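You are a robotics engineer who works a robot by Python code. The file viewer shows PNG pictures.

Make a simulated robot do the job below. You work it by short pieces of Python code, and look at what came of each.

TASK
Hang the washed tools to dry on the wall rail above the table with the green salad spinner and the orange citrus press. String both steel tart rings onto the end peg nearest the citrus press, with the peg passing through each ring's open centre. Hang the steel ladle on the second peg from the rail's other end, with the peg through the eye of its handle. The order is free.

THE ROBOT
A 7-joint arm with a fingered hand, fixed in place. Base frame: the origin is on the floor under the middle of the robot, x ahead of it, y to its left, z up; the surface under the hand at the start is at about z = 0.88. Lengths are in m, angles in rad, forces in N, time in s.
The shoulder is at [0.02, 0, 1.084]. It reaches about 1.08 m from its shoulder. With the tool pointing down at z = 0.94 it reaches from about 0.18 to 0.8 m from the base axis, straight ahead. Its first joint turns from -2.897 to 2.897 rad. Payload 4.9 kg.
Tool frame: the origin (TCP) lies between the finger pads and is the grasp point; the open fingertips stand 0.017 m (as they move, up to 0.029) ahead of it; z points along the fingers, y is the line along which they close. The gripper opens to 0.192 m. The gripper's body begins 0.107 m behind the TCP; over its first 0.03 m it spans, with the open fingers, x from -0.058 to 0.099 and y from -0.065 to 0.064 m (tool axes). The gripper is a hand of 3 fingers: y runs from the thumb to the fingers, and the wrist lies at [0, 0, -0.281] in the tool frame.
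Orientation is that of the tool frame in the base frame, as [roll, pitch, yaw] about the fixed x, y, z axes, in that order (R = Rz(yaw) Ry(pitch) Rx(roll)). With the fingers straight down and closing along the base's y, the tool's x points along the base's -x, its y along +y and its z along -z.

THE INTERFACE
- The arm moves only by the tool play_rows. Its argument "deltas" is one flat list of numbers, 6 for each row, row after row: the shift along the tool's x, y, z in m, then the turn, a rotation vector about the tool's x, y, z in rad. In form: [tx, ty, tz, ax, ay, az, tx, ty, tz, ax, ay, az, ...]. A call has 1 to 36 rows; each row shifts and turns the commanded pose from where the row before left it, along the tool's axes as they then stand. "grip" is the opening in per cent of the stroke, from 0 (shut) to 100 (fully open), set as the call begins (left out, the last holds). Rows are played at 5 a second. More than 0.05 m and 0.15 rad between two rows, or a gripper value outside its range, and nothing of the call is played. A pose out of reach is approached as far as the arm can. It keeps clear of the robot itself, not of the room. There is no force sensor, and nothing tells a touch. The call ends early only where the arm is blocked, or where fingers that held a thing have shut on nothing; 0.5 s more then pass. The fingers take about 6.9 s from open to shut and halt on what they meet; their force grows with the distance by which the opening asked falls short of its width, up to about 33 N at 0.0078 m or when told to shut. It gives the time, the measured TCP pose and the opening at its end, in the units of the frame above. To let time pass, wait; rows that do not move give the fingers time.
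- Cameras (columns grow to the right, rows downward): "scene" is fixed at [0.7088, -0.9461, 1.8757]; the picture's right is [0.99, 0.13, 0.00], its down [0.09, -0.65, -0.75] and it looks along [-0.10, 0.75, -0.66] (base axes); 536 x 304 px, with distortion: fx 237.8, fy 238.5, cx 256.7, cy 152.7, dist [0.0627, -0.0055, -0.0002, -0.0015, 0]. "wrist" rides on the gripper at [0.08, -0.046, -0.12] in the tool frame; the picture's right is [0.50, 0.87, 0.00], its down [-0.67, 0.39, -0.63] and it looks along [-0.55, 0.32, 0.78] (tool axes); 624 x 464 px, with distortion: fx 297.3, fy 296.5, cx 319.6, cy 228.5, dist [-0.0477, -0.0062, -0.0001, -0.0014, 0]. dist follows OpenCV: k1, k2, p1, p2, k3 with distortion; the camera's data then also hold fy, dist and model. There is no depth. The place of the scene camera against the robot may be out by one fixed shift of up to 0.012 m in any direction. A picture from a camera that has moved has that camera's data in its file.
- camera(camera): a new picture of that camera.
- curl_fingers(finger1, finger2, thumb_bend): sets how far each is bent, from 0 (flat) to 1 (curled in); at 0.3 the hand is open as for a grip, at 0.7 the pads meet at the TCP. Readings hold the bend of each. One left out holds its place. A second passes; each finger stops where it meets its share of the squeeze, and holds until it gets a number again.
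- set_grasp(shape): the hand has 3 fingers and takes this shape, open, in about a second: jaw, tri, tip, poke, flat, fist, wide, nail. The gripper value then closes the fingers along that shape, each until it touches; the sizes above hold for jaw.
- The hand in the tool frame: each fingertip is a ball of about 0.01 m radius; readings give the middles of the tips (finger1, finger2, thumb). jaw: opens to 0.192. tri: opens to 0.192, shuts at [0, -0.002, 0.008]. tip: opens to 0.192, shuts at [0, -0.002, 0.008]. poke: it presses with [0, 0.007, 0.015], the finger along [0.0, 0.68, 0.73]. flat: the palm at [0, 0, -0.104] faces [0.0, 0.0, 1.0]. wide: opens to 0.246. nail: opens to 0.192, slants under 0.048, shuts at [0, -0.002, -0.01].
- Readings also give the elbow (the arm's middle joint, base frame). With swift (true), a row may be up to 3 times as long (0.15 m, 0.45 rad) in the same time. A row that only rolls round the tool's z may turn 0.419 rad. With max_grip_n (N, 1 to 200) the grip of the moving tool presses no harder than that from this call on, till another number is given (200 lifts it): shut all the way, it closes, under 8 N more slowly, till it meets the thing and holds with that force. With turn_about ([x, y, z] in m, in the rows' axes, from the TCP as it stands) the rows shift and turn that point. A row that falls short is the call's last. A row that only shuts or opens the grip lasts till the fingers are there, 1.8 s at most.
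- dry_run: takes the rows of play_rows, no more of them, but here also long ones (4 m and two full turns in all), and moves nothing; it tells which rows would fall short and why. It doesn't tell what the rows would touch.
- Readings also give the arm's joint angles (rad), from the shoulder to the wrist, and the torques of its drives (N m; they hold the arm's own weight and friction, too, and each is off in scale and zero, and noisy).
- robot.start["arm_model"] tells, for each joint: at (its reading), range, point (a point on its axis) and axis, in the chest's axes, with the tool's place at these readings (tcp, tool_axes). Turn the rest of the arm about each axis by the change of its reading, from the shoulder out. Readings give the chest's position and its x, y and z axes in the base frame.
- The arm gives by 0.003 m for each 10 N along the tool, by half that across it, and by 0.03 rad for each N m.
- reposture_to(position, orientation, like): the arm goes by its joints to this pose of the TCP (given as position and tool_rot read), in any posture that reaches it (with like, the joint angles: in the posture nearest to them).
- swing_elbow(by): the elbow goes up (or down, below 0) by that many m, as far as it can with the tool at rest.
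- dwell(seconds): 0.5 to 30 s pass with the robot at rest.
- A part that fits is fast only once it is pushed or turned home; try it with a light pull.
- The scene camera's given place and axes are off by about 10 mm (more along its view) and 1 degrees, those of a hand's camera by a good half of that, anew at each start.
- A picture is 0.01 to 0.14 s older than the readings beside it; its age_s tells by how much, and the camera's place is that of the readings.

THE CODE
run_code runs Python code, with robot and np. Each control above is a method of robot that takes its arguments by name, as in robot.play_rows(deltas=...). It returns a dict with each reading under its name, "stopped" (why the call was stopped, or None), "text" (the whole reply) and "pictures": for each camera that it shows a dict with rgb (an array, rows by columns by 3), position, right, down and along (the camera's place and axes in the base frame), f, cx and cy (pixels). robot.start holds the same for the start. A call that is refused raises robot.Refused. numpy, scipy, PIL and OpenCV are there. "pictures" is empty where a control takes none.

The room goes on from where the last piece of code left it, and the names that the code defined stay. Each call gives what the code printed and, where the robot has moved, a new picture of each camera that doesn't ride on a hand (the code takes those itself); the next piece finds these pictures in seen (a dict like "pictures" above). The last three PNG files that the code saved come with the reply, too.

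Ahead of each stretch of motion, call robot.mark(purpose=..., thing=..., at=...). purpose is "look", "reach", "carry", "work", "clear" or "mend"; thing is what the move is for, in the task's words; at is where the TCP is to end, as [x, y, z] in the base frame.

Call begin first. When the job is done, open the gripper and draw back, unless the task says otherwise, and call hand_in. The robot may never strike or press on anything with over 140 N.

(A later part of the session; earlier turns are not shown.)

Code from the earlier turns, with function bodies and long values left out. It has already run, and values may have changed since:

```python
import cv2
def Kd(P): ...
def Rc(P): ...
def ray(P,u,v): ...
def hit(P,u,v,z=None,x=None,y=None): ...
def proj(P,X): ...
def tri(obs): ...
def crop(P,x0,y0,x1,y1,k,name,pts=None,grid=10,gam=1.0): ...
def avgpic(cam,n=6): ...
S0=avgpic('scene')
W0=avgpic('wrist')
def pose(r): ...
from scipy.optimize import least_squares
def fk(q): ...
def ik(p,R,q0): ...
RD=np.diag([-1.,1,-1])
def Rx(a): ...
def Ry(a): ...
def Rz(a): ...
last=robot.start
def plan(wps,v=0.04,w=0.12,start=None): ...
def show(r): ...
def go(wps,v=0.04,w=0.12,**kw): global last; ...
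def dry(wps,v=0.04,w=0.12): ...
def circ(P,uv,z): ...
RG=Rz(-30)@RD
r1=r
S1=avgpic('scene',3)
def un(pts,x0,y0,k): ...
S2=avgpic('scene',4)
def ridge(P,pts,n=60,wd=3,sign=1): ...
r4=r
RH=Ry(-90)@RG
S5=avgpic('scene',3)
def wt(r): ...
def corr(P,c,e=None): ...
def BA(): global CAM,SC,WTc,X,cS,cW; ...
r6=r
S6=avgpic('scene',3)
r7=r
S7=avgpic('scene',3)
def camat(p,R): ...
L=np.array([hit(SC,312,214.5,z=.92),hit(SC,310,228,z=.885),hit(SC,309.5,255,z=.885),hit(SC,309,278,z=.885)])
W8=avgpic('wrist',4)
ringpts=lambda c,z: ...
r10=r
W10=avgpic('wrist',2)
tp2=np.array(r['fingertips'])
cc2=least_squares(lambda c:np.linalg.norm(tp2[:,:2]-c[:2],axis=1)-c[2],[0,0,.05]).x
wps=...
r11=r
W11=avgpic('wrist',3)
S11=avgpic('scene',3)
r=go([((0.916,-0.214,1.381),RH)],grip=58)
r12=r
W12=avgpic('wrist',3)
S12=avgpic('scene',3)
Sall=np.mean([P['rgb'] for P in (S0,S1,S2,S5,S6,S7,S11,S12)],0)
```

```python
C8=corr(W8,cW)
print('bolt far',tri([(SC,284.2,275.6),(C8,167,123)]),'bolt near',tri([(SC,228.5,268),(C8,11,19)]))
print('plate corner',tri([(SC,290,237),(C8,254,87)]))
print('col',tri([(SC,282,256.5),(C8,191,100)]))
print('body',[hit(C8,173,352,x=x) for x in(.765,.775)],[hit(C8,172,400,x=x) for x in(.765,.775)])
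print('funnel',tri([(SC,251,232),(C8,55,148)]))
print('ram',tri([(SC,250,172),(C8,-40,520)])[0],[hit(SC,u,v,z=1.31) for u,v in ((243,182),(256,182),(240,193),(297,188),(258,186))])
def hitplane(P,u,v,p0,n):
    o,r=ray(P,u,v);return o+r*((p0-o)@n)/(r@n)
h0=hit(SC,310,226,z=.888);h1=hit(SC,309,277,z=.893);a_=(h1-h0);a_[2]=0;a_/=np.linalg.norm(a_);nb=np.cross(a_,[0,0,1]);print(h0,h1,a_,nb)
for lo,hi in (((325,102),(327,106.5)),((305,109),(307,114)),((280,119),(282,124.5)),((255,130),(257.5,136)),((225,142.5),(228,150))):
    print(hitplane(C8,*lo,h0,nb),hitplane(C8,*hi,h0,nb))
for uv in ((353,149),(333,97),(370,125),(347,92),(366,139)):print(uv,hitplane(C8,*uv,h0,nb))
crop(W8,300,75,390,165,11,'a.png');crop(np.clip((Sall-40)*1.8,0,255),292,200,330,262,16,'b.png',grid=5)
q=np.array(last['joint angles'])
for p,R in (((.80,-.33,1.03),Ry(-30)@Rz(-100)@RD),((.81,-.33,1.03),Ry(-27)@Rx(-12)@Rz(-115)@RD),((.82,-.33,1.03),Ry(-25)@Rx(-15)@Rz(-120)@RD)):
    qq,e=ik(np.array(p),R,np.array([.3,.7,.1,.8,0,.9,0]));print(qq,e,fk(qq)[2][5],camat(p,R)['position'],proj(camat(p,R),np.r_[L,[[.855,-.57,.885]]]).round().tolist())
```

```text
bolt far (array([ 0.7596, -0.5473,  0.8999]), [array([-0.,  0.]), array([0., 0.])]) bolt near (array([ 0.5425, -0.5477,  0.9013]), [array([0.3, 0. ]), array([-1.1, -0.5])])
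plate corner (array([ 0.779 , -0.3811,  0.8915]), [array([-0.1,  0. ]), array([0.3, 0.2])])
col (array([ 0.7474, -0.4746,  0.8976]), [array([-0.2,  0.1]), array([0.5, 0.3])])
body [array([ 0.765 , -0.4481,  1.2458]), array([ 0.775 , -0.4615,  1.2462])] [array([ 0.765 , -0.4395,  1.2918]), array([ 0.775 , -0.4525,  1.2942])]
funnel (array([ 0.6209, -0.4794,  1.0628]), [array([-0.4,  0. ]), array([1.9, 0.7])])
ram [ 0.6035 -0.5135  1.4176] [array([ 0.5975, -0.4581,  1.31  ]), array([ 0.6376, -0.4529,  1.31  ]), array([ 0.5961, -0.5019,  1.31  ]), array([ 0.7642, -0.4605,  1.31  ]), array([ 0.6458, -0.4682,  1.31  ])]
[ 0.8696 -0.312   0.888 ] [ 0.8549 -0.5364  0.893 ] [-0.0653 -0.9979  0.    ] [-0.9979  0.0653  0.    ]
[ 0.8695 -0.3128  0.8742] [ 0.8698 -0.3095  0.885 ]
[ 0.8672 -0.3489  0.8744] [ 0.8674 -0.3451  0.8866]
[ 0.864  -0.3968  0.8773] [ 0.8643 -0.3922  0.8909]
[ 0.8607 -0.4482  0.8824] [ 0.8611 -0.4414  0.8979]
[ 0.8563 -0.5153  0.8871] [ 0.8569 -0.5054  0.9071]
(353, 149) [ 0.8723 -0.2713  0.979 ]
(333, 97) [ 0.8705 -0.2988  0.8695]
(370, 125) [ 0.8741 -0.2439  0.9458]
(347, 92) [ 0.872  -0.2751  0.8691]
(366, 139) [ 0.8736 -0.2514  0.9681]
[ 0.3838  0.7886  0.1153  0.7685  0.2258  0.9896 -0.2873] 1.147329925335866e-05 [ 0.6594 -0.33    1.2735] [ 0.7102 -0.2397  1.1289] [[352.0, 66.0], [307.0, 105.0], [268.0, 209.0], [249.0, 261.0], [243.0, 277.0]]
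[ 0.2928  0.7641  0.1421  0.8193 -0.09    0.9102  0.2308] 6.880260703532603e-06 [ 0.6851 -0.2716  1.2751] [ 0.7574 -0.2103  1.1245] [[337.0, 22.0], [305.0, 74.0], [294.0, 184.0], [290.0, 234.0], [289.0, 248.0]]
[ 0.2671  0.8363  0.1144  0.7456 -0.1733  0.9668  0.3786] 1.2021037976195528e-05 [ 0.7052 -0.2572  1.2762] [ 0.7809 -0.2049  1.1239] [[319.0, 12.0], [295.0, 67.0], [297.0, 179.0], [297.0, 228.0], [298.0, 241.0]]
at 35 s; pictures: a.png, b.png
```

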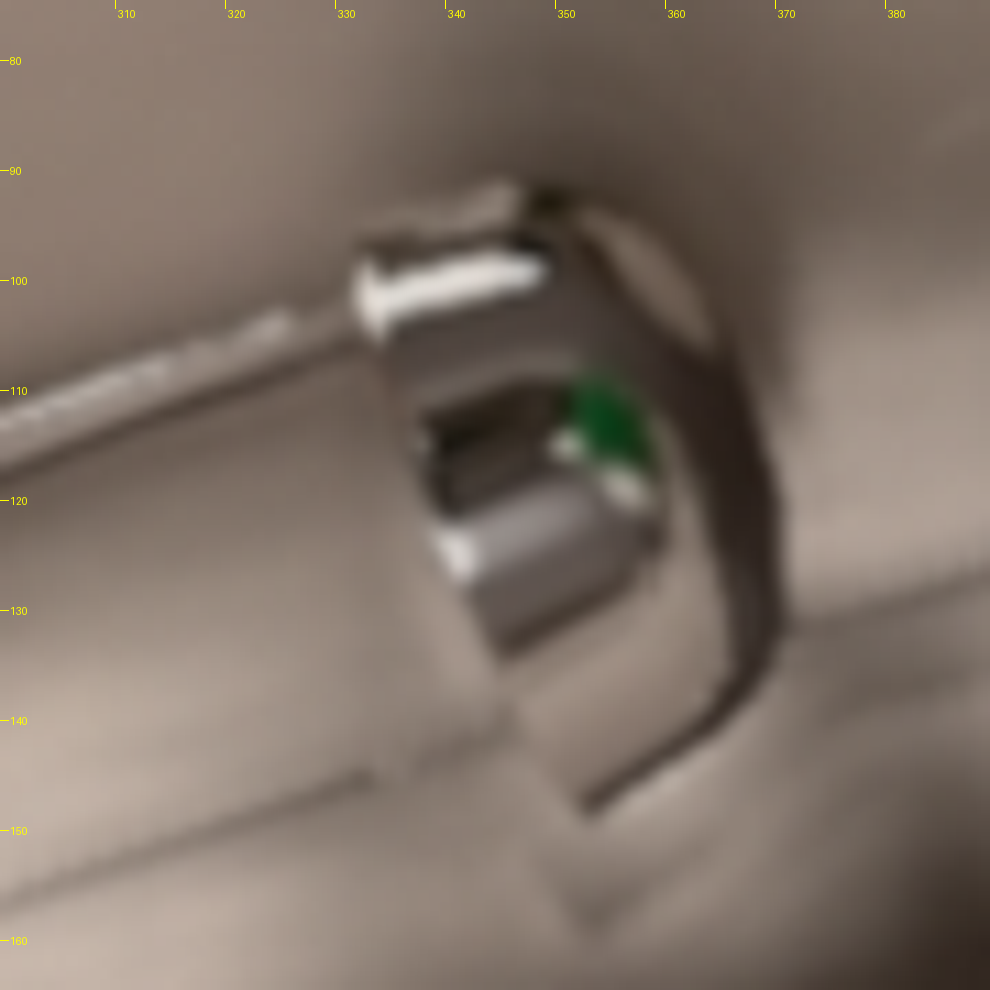

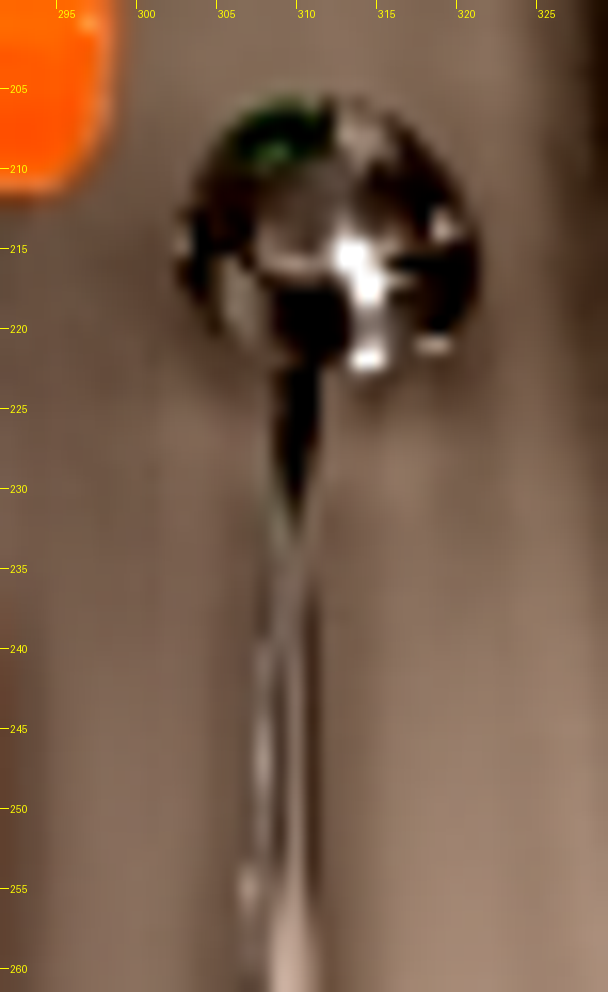

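```python
Rl=Ry(-27)@Rx(-12)@Rz(-110)@RD
wps=[((0.84,-0.214,1.381),RH),((0.78,-0.22,1.33),Ry(-75)@Rz(-42)@RD),((.81,-.33,1.03),Rl)]
dry(wps)
robot.mark(purpose='reach',thing='steel ladle',at=[0.81,-0.33,1.03])
r=go(wps)
r13=r;W13=avgpic('wrist',6);S13=avgpic('scene',3);C13=corr(W13,cW)
crop(W13,0,0,624,464,2,'a.png',grid=50)
crop(W13,240,170,330,280,9,'b.png');crop(W13,260,0,420,170,6,'c.png')
```

```text
19 every row is in reach
fingertips at the last pose, as now bent (base frame): [[0.863, -0.29, 1.04], [0.819, -0.394, 1.041], [0.762, -0.31, 0.992]]
t 39.1 stop None p [ 0.8104 -0.3299  1.0298] err [ 0.0004  0.0001 -0.0002] [-0.0027  0.0018  0.0026] open 0.1111 
 tips [[0.0571, 0.0327, 0.007], [-0.0569, 0.0329, 0.0081], [0.0002, -0.0645, 0.008]] bend [0.47, 0.47, 0.47] 
 q [0.291, 0.829, -0.007, 0.915, -0.094, 0.897, 0.143] tq [0.62, -31.65, -23.02, -14.58, -1.36, -0.71, 0.09]
at 39 s; pictures: scene, a.png, b.png, c.png
```

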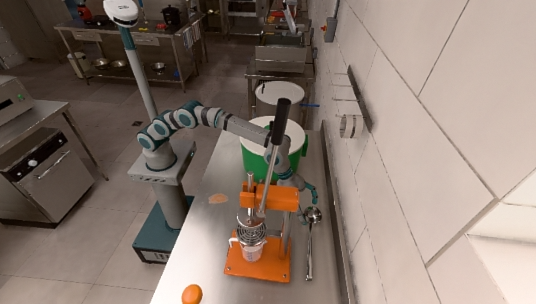

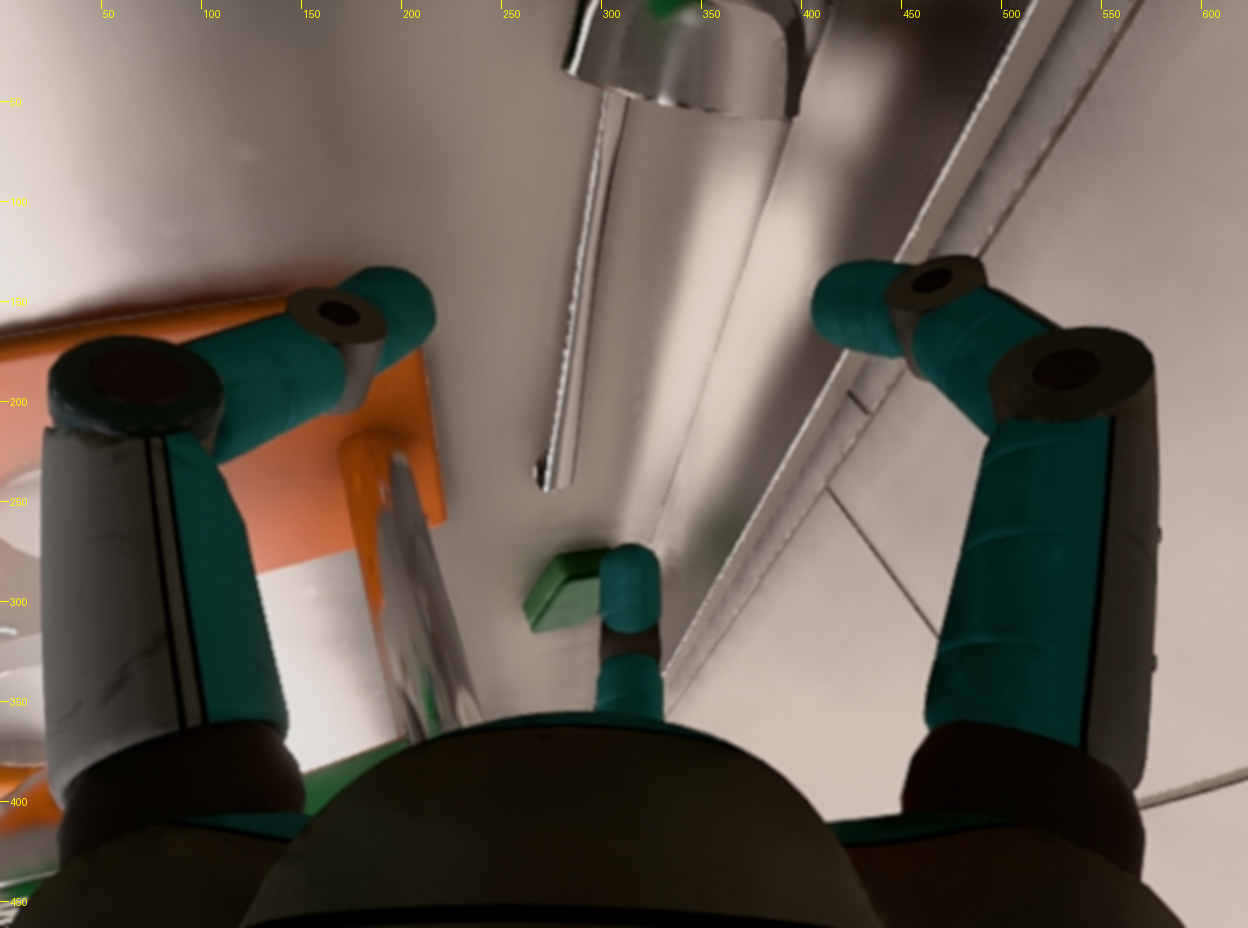

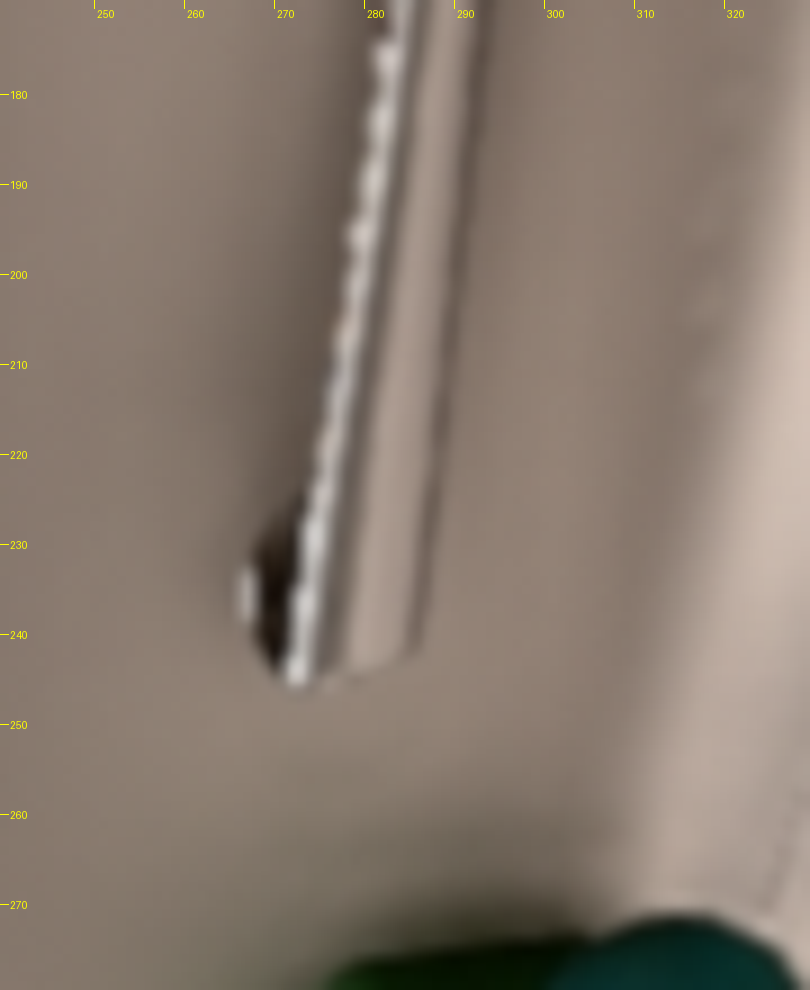

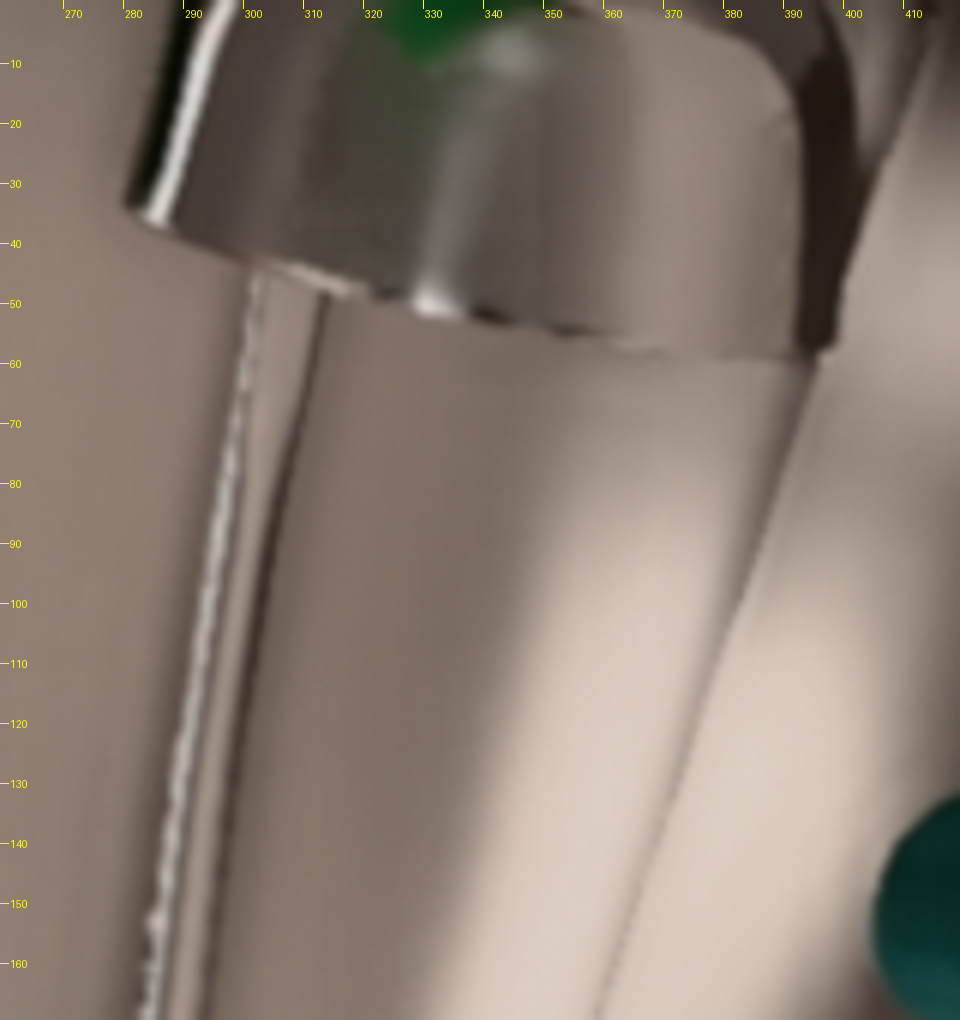

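```python
def avgf(cam,n): return np.mean([robot.camera(camera=cam)['pictures'][cam]['rgb'] for i in range(n)],0)
F13=avgf('wrist',16)
def enh(A,x0,y0,x1,y1,k,name,lo=1,hi=99,sh=1.0,**kw):
    A=np.asarray(A,float);A=A+sh*(A-cv2.GaussianBlur(A,(0,0),1.2));a,b=np.percentile(A[y0:y1,x0:x1],[lo,hi]);crop(np.clip((A-a)/(b-a)*255,0,255),x0,y0,x1,y1,k,name,**kw)
enh(F13,250,195,305,260,16,'a.png',grid=5)
enh(W8['rgb'],200,120,260,165,16,'b.png',lo=20,grid=5)
enh(W0['rgb'],15,125,65,165,20,'c.png',grid=5)
```

```text
at 39 s; pictures: a.png, b.png, c.png
```

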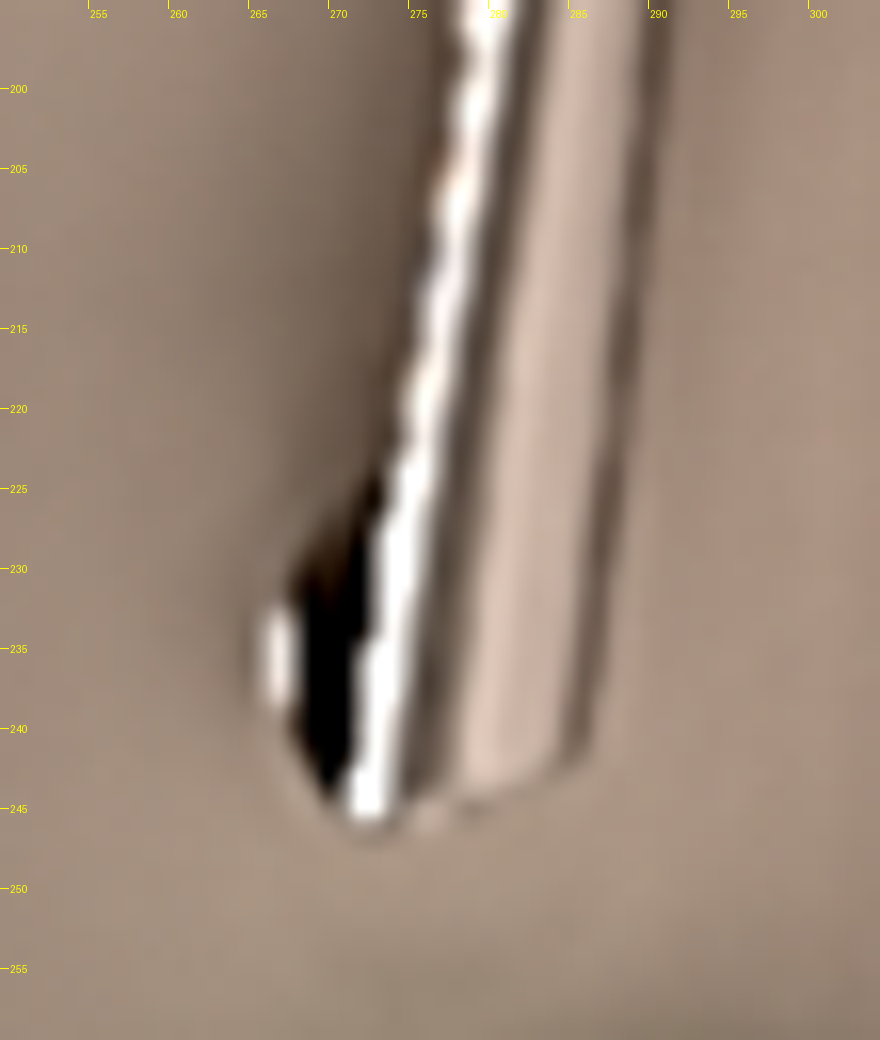

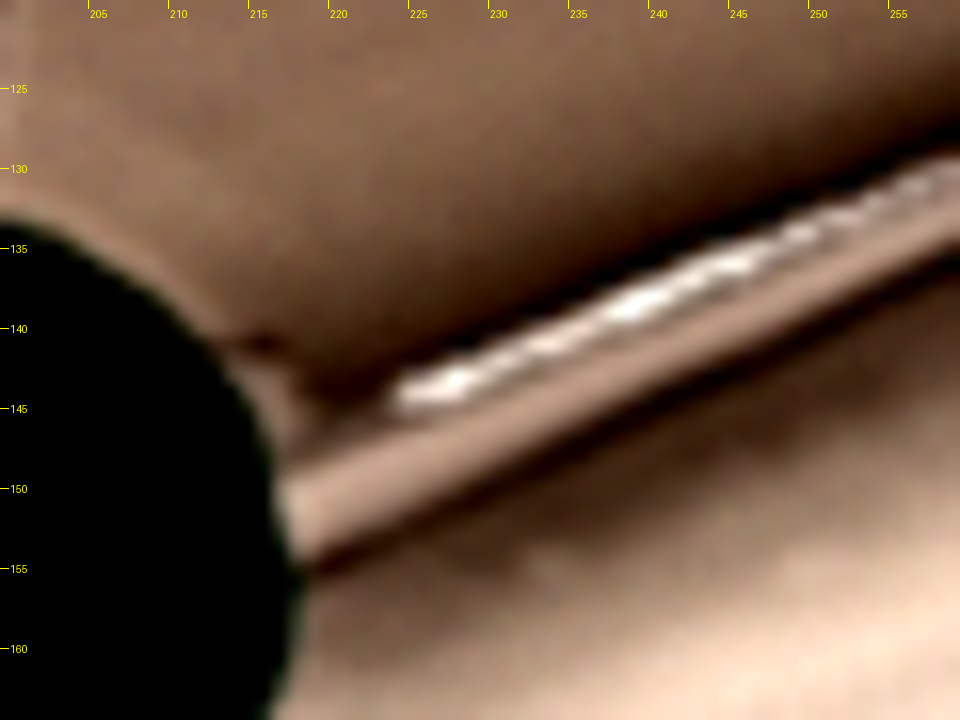

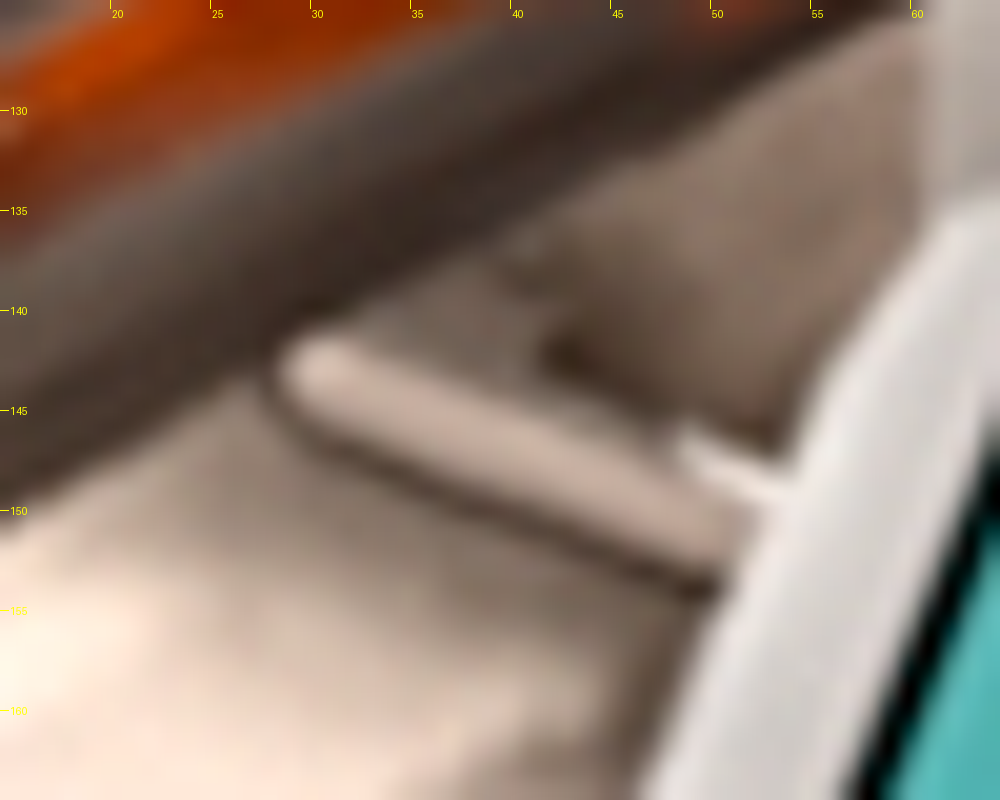

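```python
print('top near',tri([(C13,272.2,245.5),(SC,307,277.3)]),'top far',tri([(C13,286,242.5),(SC,311.7,277.3)]))
print('lip',tri([(C13,267,235),(SC,306,278.7)]),tri([(C13,267,233),(SC,306,278.7),(C8,215,141),(CAM['W0'],41,138)]))
print('plate corner far',tri([(C13,222.5,261),(SC,289,280.5)]))
# near edge highlight & far edge curves: W13 x W8
def curve3(P1,c1,P2,c2):
    c2=np.array(c2,float);t=np.linspace(-.3,len(c2)-.7,400);from scipy.interpolate import interp1d
    cc=interp1d(np.arange(len(c2)),c2,axis=0,fill_value='extrapolate')(t);out=[]
    for u,v in c1:
        o,d=ray(P1,u,v);zs=np.linspace(.86,.94,321);Xs=o+np.outer((zs-o[2])/d[2],d);pp=proj(P2,Xs)
        dd=np.linalg.norm(pp[:,None]-cc[None],axis=2).min(1);out.append(np.r_[Xs[dd.argmin()],dd.min()])
    return np.array(out)
n13=[(302,48),(298,78),(293.5,105),(289.5,130),(285.5,153),(282.5,176),(279,200),(275.5,222),(273,238)]
f13=[(314,50),(308,78),(303,105),(298.5,130),(296,153),(294,176),(291.3,200),(288.7,222),(286.7,238)]
n8=[(325,103.8),(305,110.8),(280,121),(255,132),(240,138.5),(225,144.3)];f8=[(330,106.5),(307,114.7),(282,125),(257,136.3),(235,147.3),(219,155.2)]
print(curve3(C13,n13,C8,n8));print(curve3(C13,f13,C8,f8))
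print(curve3(C13,n13,SC,[(308.9,224),(308.5,232),(308,241),(307.8,247),(307.2,255),(307,267),(306.9,276)]))
print(curve3(C13,f13,SC,[(311.6,224),(311.1,232),(311.4,241),(311.5,247),(311.6,255),(312,267),(312.2,276)]))
print('backsplash',[hit(C13,u,v,z=.88) for u,v in((395,60),(358,168),(330,250))])
```

```text
top near (array([ 0.844 , -0.5433,  0.9034]), [array([ 1.3, -0.2]), array([-0.5,  0. ])]) top far (array([ 0.8621, -0.5416,  0.9055]), [array([ 0.7, -0.1]), array([-0.3,  0. ])])
lip (array([ 0.8426, -0.5415,  0.8857]), [array([ 1.3, -0.2]), array([-0.5,  0. ])]) (array([ 0.8458, -0.5354,  0.8822]), [array([ 2.9, -3.4]), array([ 0.2, -1.1]), array([-1.7, -0.3]), array([-2.4, -2.1])])
plate corner far (array([ 0.7775, -0.5605,  0.8957]), [array([ 0.8, -0.2]), array([-0.3, -0. ])])
[[ 0.8594 -0.301   0.8895  0.1286]
 [ 0.86   -0.3261  0.8872  0.0724]
 [ 0.8582 -0.3503  0.8882  0.1177]
 [ 0.8555 -0.3742  0.8912  0.1518]
 [ 0.8519 -0.3978  0.8952  0.1169]
 [ 0.8497 -0.4251  0.8985  0.1326]
 [ 0.8461 -0.4562  0.9032  0.0668]
 [ 0.8426 -0.4898  0.9067  0.0414]
 [ 0.8353 -0.5019  0.9203  3.2026]]
[[ 0.873  -0.3046  0.884   0.0896]
 [ 0.87   -0.3269  0.8862  0.0465]
 [ 0.8682 -0.3516  0.8872  0.1032]
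 [ 0.8652 -0.3757  0.8907  0.107 ]
 [ 0.8658 -0.4035  0.8907  0.0978]
 [ 0.8669 -0.4351  0.8912  0.1192]
 [ 0.8651 -0.4684  0.8962  0.0385]
 [ 0.8626 -0.5019  0.9022  0.0599]
 [ 0.8604 -0.5289  0.907   0.0554]]
[[ 0.8661 -0.3064  0.8752  0.0106]
 [ 0.8636 -0.3297  0.8798  0.0276]
 [ 0.8613 -0.3543  0.8815  0.02  ]
 [ 0.8589 -0.3795  0.8837  0.0319]
 [ 0.8568 -0.4066  0.8845  0.0083]
 [ 0.8536 -0.4335  0.8897  0.0133]
 [ 0.8505 -0.4673  0.8932  0.0361]
 [ 0.8483 -0.507   0.8935  0.0124]
 [ 0.8465 -0.5402  0.8937  0.0374]]
[[ 0.8781 -0.3084  0.8742  0.0207]
 [ 0.8756 -0.3323  0.8752  0.0306]
 [ 0.8753 -0.36    0.8732  0.0078]
 [ 0.8746 -0.389   0.872   0.023 ]
 [ 0.8731 -0.4155  0.8762  0.0329]
 [ 0.8711 -0.4431  0.883   0.0279]
 [ 0.8697 -0.4787  0.8872  0.0221]
 [ 0.8679 -0.5158  0.8917  0.0083]
 [ 0.8653 -0.543   0.8975  0.2464]]
backsplash [array([ 0.9646, -0.3143,  0.88  ]), array([ 0.9639, -0.4515,  0.88  ]), array([ 0.9639, -0.6412,  0.88  ])]
at 39 s; pictures: none, as the robot has not moved
```

```python
def fj(r_,pts):
    p,R=pose(r_);out=[]
    for (u,v),off in pts:
        H=hit(SC,u,v,y=p[1]-off);t=R.T@(H-p);out.append([t[:2]@[-.866,.5],t[2]])
    t=np.array(r_['fingertips'][1]);out.append([t[:2]@[-.866,.5],t[2]]);o=np.array(out);d=np.diff(o,axis=0)
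    print(o.round(4).tolist(),np.linalg.norm(d,axis=1),np.degrees(np.arctan2(-d[:,0],d[:,1])))
fj(r6,[((324,109.3),0.0),((344.4,104.4),.011),((356.3,108.4),.01)])
fj(r7,[((323,112),0.0),((342.8,104.6),.011),((355.7,106.5),.01)])
fj(r12,[((313.5,112),0.0),((332.8,104.9),.011),((345.4,106.6),.01)])
fj(r11,[((313.2,97.2),.011),((325.2,100.4),.01)])
# joints from wrist camera (thumb, side face x=+0.011)
for nm,r_,pts in (('open',robot.start,[(70,187),(92.5,122.5)]),('58',r1,[(70,188),(169.5,156.5)]),('ring',r4,[(101.5,190.5),(201.5,169.5)]),('ring2',r10,[(105,190.5),(205.5,171)])):
    o=np.array([hit(WTc,u,v,x=.011)[1:] for u,v in pts]+[r_['fingertips'][2][1:]]);d=np.diff(o,axis=0);print(nm,o.round(4).tolist(),np.linalg.norm(d,axis=1),np.degrees(np.arctan2(d[:,0],d[:,1])))
th=np.linspace(0,2*np.pi,25)
loop=np.c_[.8445+0*th,-.533+.0115*np.cos(th),.8925+.0115*np.sin(th)]
enh(F13,250,195,305,260,14,'a.png',grid=5,pts=proj(C13,loop))
enh(W8['rgb'],200,120,260,165,14,'b.png',lo=20,grid=5,pts=proj(C8,loop))
enh(W0['rgb'],15,125,65,165,16,'c.png',grid=5,pts=proj(CAM['W0'],loop))
```

```text
[[0.0462, -0.1089], [0.0752, -0.0505], [0.0627, -0.0098], [0.0452, 0.0068]] [0.0652 0.0426 0.0241] [-26.3707  17.1525  46.4369]
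[[0.0453, -0.1092], [0.0838, -0.0543], [0.0791, -0.0127], [0.0655, 0.0071]] [0.067  0.0419 0.024 ] [-35.0753   6.4768  34.5273]
[[0.0459, -0.1086], [0.0835, -0.053], [0.0794, -0.012], [0.0652, 0.0078]] [0.0672 0.0412 0.0243] [-34.062    5.7789  35.6475]
[[0.0758, -0.0494], [0.0663, -0.0093], [0.0478, 0.0067]] [0.0412 0.0245] [13.3656 49.0983]
open [[-0.0863, -0.0572], [-0.1005, -0.0211], [-0.1063, 0.007]] [0.0388 0.0287] [-21.4494 -11.6546]
58 [[-0.0861, -0.0576], [-0.0711, -0.0209], [-0.0644, 0.0078]] [0.0396 0.0295] [22.279  13.0602]
ring [[-0.0792, -0.0536], [-0.0582, -0.02], [-0.0479, 0.0071]] [0.0396 0.029 ] [32.0812 20.7918]
ring2 [[-0.0785, -0.053], [-0.0566, -0.0198], [-0.046, 0.0064]] [0.0398 0.0283] [33.4722 21.9412]
at 39 s; pictures: a.png, b.png, c.png
```

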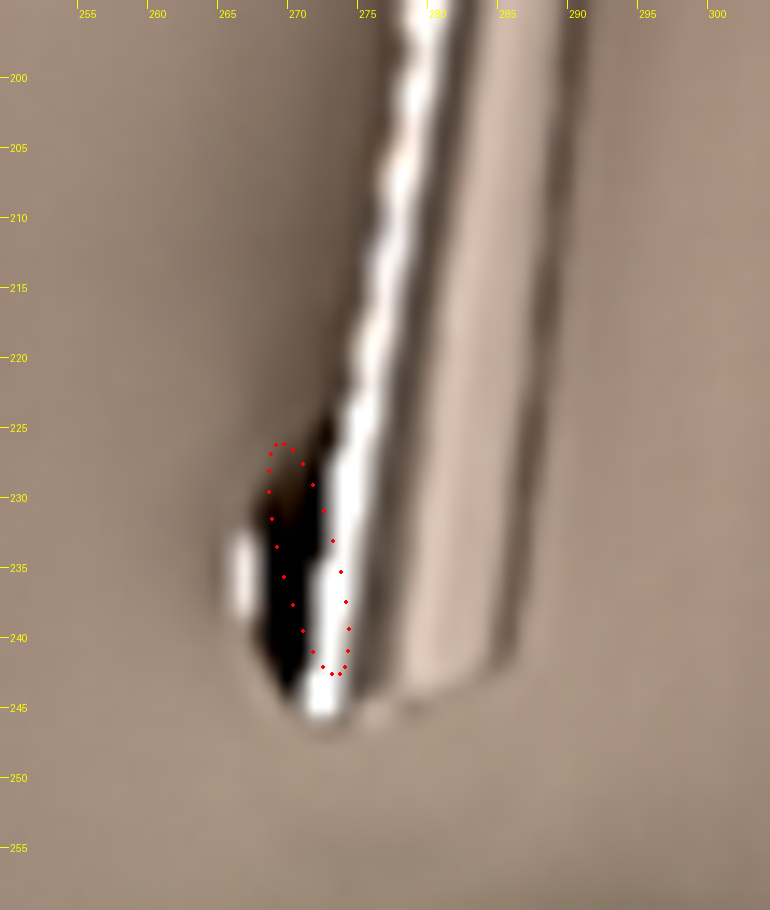

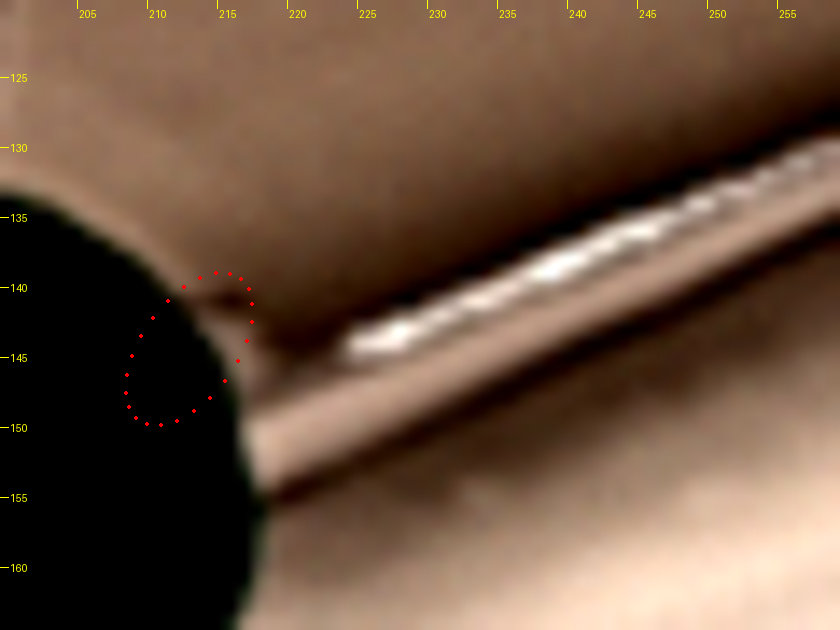

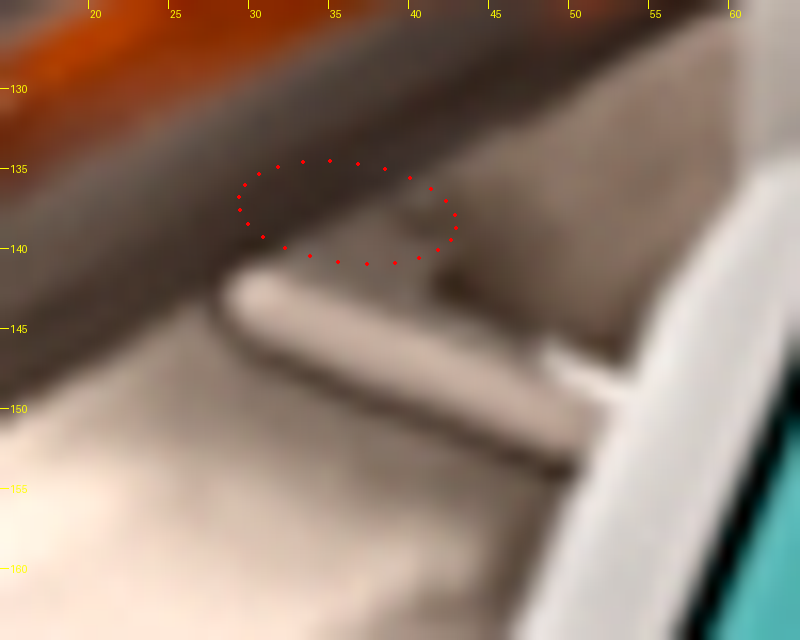

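```python
robot.mark(purpose='reach',thing='steel ladle',at=[0.855,-0.39,0.89])
r=robot.curl_fingers(thumb_bend=0.8);last=r;show(r);r14=r
W14=avgpic('wrist',3);S14=avgpic('scene',3)
crop(W14,0,0,624,464,2,'a.png',proj(WTc,r['fingertips']),grid=50)
```

```text
t 40.3 stop None p [ 0.8104 -0.3296  1.0295] err [ 0.0004  0.0004 -0.0005] [-0.008  -0.0004  0.0057] open 0.0734 
 tips [[0.0571, 0.0327, 0.007], [-0.0569, 0.0329, 0.0081], [-0.0007, -0.0349, 0.01]] bend [0.47, 0.47, 0.61] 
 q [0.29, 0.827, -0.005, 0.916, -0.096, 0.895, 0.143] tq [0.93, -31.69, -23.49, -14.71, -1.23, -0.65, 0.14]
at 40 s; pictures: scene, a.png
```

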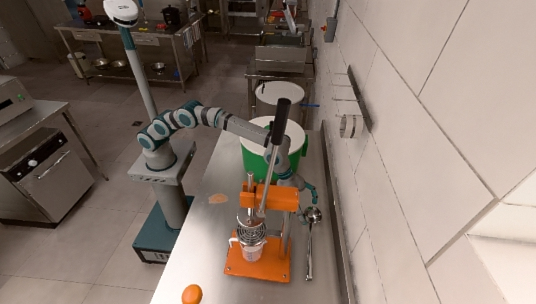

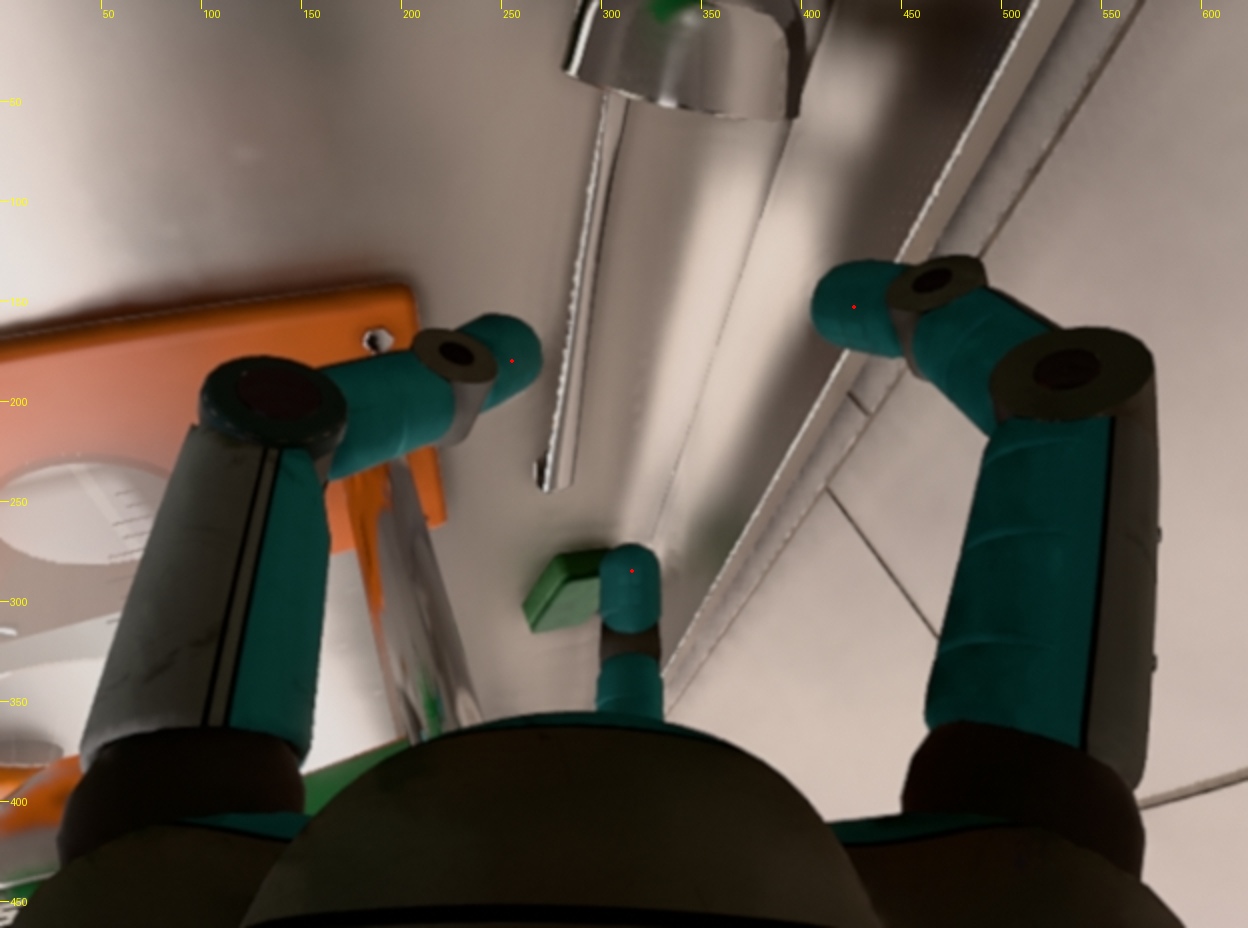

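```python
def RL(al,be=0,roll=0): return Rz(-3.7)@Ry(-al)@Rx(-be)@Rz(-90+roll)@RD
def wd(p,R): return np.linalg.norm(np.array(p)-.281*R[:,2]-[.02,0,1.0835])
q=np.array(last['joint angles'])
for y in(-.36,-.38,-.40):
  for al,be in((30,4),(33,4),(36,4),(40,4),(30,10),(33,10)):
    p=np.array([.8615+(y+.375)*.065-.016,y,.889]);qq,e=ik(p,RL(al,be),q);print(y,al,be,round(wd(p,RL(al,be)),4),qq.round(2),round(e,4))
print(RL(35,4))
dry([((.835,-.375,.96),RL(36,4)),((.845,-.38,.889),RL(36,4))])
dry([((.835,-.375,.96),RL(33,4)),((.845,-.38,.889),RL(33,4))])
dry([((.835,-.375,.96),RL(30,4)),((.845,-.38,.889),RL(30,4))])
```

```text
-0.36 30 4 0.7651 [ 0.36  1.13 -0.01  0.69  0.11  0.81 -0.33] 0.0
-0.36 33 4 0.753 [ 0.37  1.07  0.03  0.77  0.15  0.71 -0.36] 0.0
-0.36 36 4 0.7415 [ 0.37  1.01  0.07  0.83  0.19  0.62 -0.4 ] 0.0
-0.36 40 4 0.7269 [ 0.38  0.95  0.11  0.89  0.27  0.51 -0.48] 0.0
-0.36 30 10 0.7561 [ 0.32  1.07  0.03  0.79 -0.07  0.71 -0.17] 0.0
-0.36 33 10 0.7441 [ 0.33  1.01  0.06  0.86 -0.05  0.61 -0.18] 0.0
-0.38 30 4 0.7728 [ 0.39  1.19 -0.04  0.63  0.12  0.85 -0.36] 0.0
-0.38 33 4 0.7609 [ 0.39  1.11  0.01  0.71  0.16  0.74 -0.39] 0.0
-0.38 36 4 0.7494 [ 0.4   1.06  0.05  0.78  0.21  0.65 -0.44] 0.0
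-0.38 40 4 0.735 [ 0.41  0.99  0.1   0.84  0.29  0.55 -0.51] 0.0
-0.38 30 10 0.7632 [ 0.35  1.12  0.    0.74 -0.04  0.74 -0.21] 0.0
-0.38 33 10 0.7513 [ 0.35  1.05  0.04  0.81 -0.02  0.64 -0.22] 0.0
-0.4 30 4 0.7809 [ 0.41  1.27 -0.08  0.54  0.13  0.9  -0.38] 0.0001
-0.4 33 4 0.7692 [ 0.42  1.17 -0.02  0.64  0.17  0.78 -0.42] 0.0
-0.4 36 4 0.7579 [ 0.42  1.11  0.02  0.72  0.22  0.69 -0.46] 0.0
-0.4 40 4 0.7436 [ 0.43  1.04  0.08  0.79  0.3   0.58 -0.54] 0.0
-0.4 30 10 0.7707 [ 0.37  1.17 -0.02  0.67 -0.02  0.77 -0.25] 0.0
-0.4 33 10 0.7589 [ 0.38  1.1   0.02  0.76 -0.    0.67 -0.26] 0.0
[[ 0.1043  0.8174  0.5665]
 [ 0.9929 -0.0529 -0.1065]
 [-0.0571  0.5736 -0.8172]]
7 every row is in reach
fingertips at the last pose, as now bent (base frame): [[0.883, -0.326, 0.901], [0.871, -0.439, 0.906], [0.823, -0.379, 0.861]]
7 every row is in reach
fingertips at the last pose, as now bent (base frame): [[0.883, -0.326, 0.899], [0.872, -0.439, 0.905], [0.822, -0.379, 0.862]]
7 every row is in reach
fingertips at the last pose, as now bent (base frame): [[0.883, -0.326, 0.897], [0.873, -0.439, 0.903], [0.821, -0.379, 0.864]]
at 40 s; pictures: scene
```

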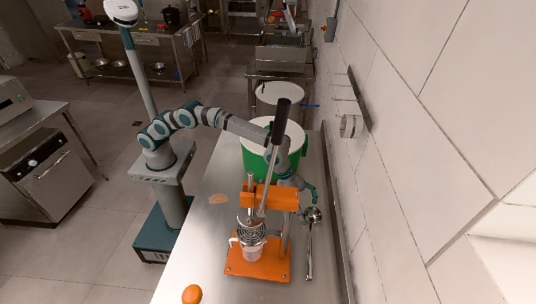

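```python
r=go([((.835,-.385,.955),RL(31,4))],v=0.02)
r15=r;W15=avgpic('wrist',6);S15=avgpic('scene',3);C15=corr(W15,cW)
crop(W15,0,0,624,464,2,'a.png',proj(WTc,r['fingertips']),grid=50)
```

```text
t 42.2 stop None p [ 0.8358 -0.3859  0.9564] err [ 0.0008 -0.0009  0.0014] [-0.0027 -0.0052 -0.0019] open 0.0486 
 tips [[0.0571, 0.0327, 0.007], [-0.0569, 0.0329, 0.0081], [-0.0005, 0.008, -0.0053]] bend [0.47, 0.47, 0.82] 
 q [0.398, 1.082, -0.042, 0.674, 0.127, 0.89, -0.365] tq [1.13, -34.87, -24.12, -14.53, -0.95, -0.74, 0.17]
at 42 s; pictures: scene, a.png
```

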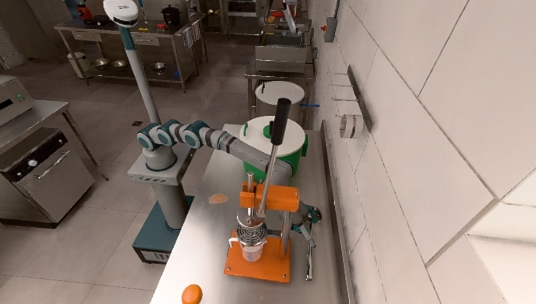

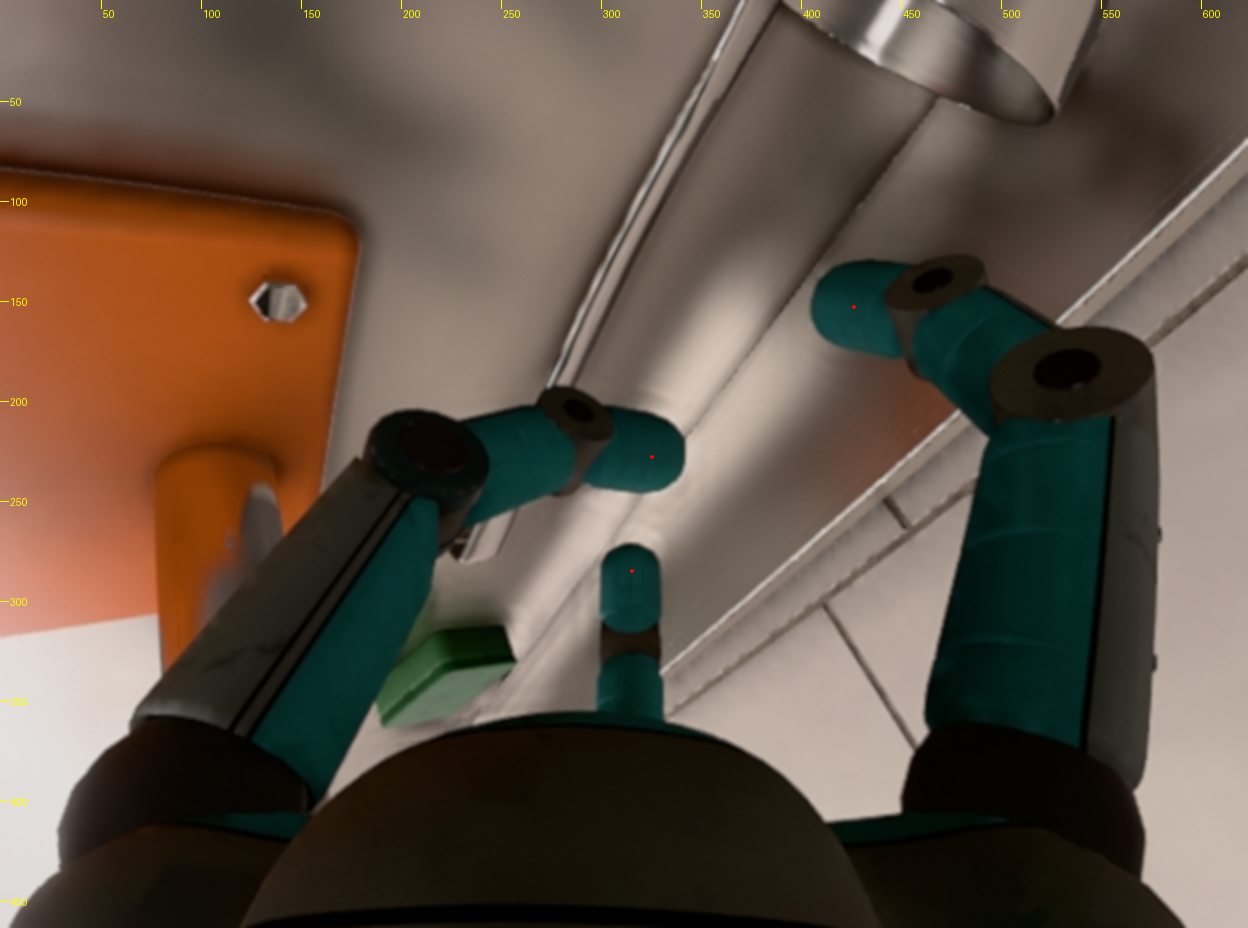

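```python
for xo in (.009,.011,.013):
  o=np.array([hit(WTc,u,v,x=xo)[1:] for u,v in ((214,226),(288.5,206.3))]+[r15['fingertips'][2][1:]]);d=np.diff(o,axis=0);print(o.round(4).tolist(),np.linalg.norm(d,axis=1),np.degrees(np.arctan2(d[:,0],d[:,1])))
F15=avgf('wrist',10)
enh(F15,265,90,365,200,9,'a.png',sh=.5);enh(F15,315,0,415,100,9,'b.png',sh=.5);enh(F15,205,240,275,295,14,'c.png',sh=.5,grid=5)
```

```text
[[-0.0444, -0.0472], [-0.0178, -0.0153], [0.008, -0.0053]] [0.0416 0.0277] [39.8695 68.8557]
[[-0.0444, -0.0494], [-0.0185, -0.0183], [0.008, -0.0053]] [0.0405 0.0295] [39.8695 63.7644]
[[-0.0444, -0.0516], [-0.0192, -0.0214], [0.008, -0.0053]] [0.0393 0.0316] [39.8695 59.3094]
at 42 s; pictures: a.png, b.png, c.png
```

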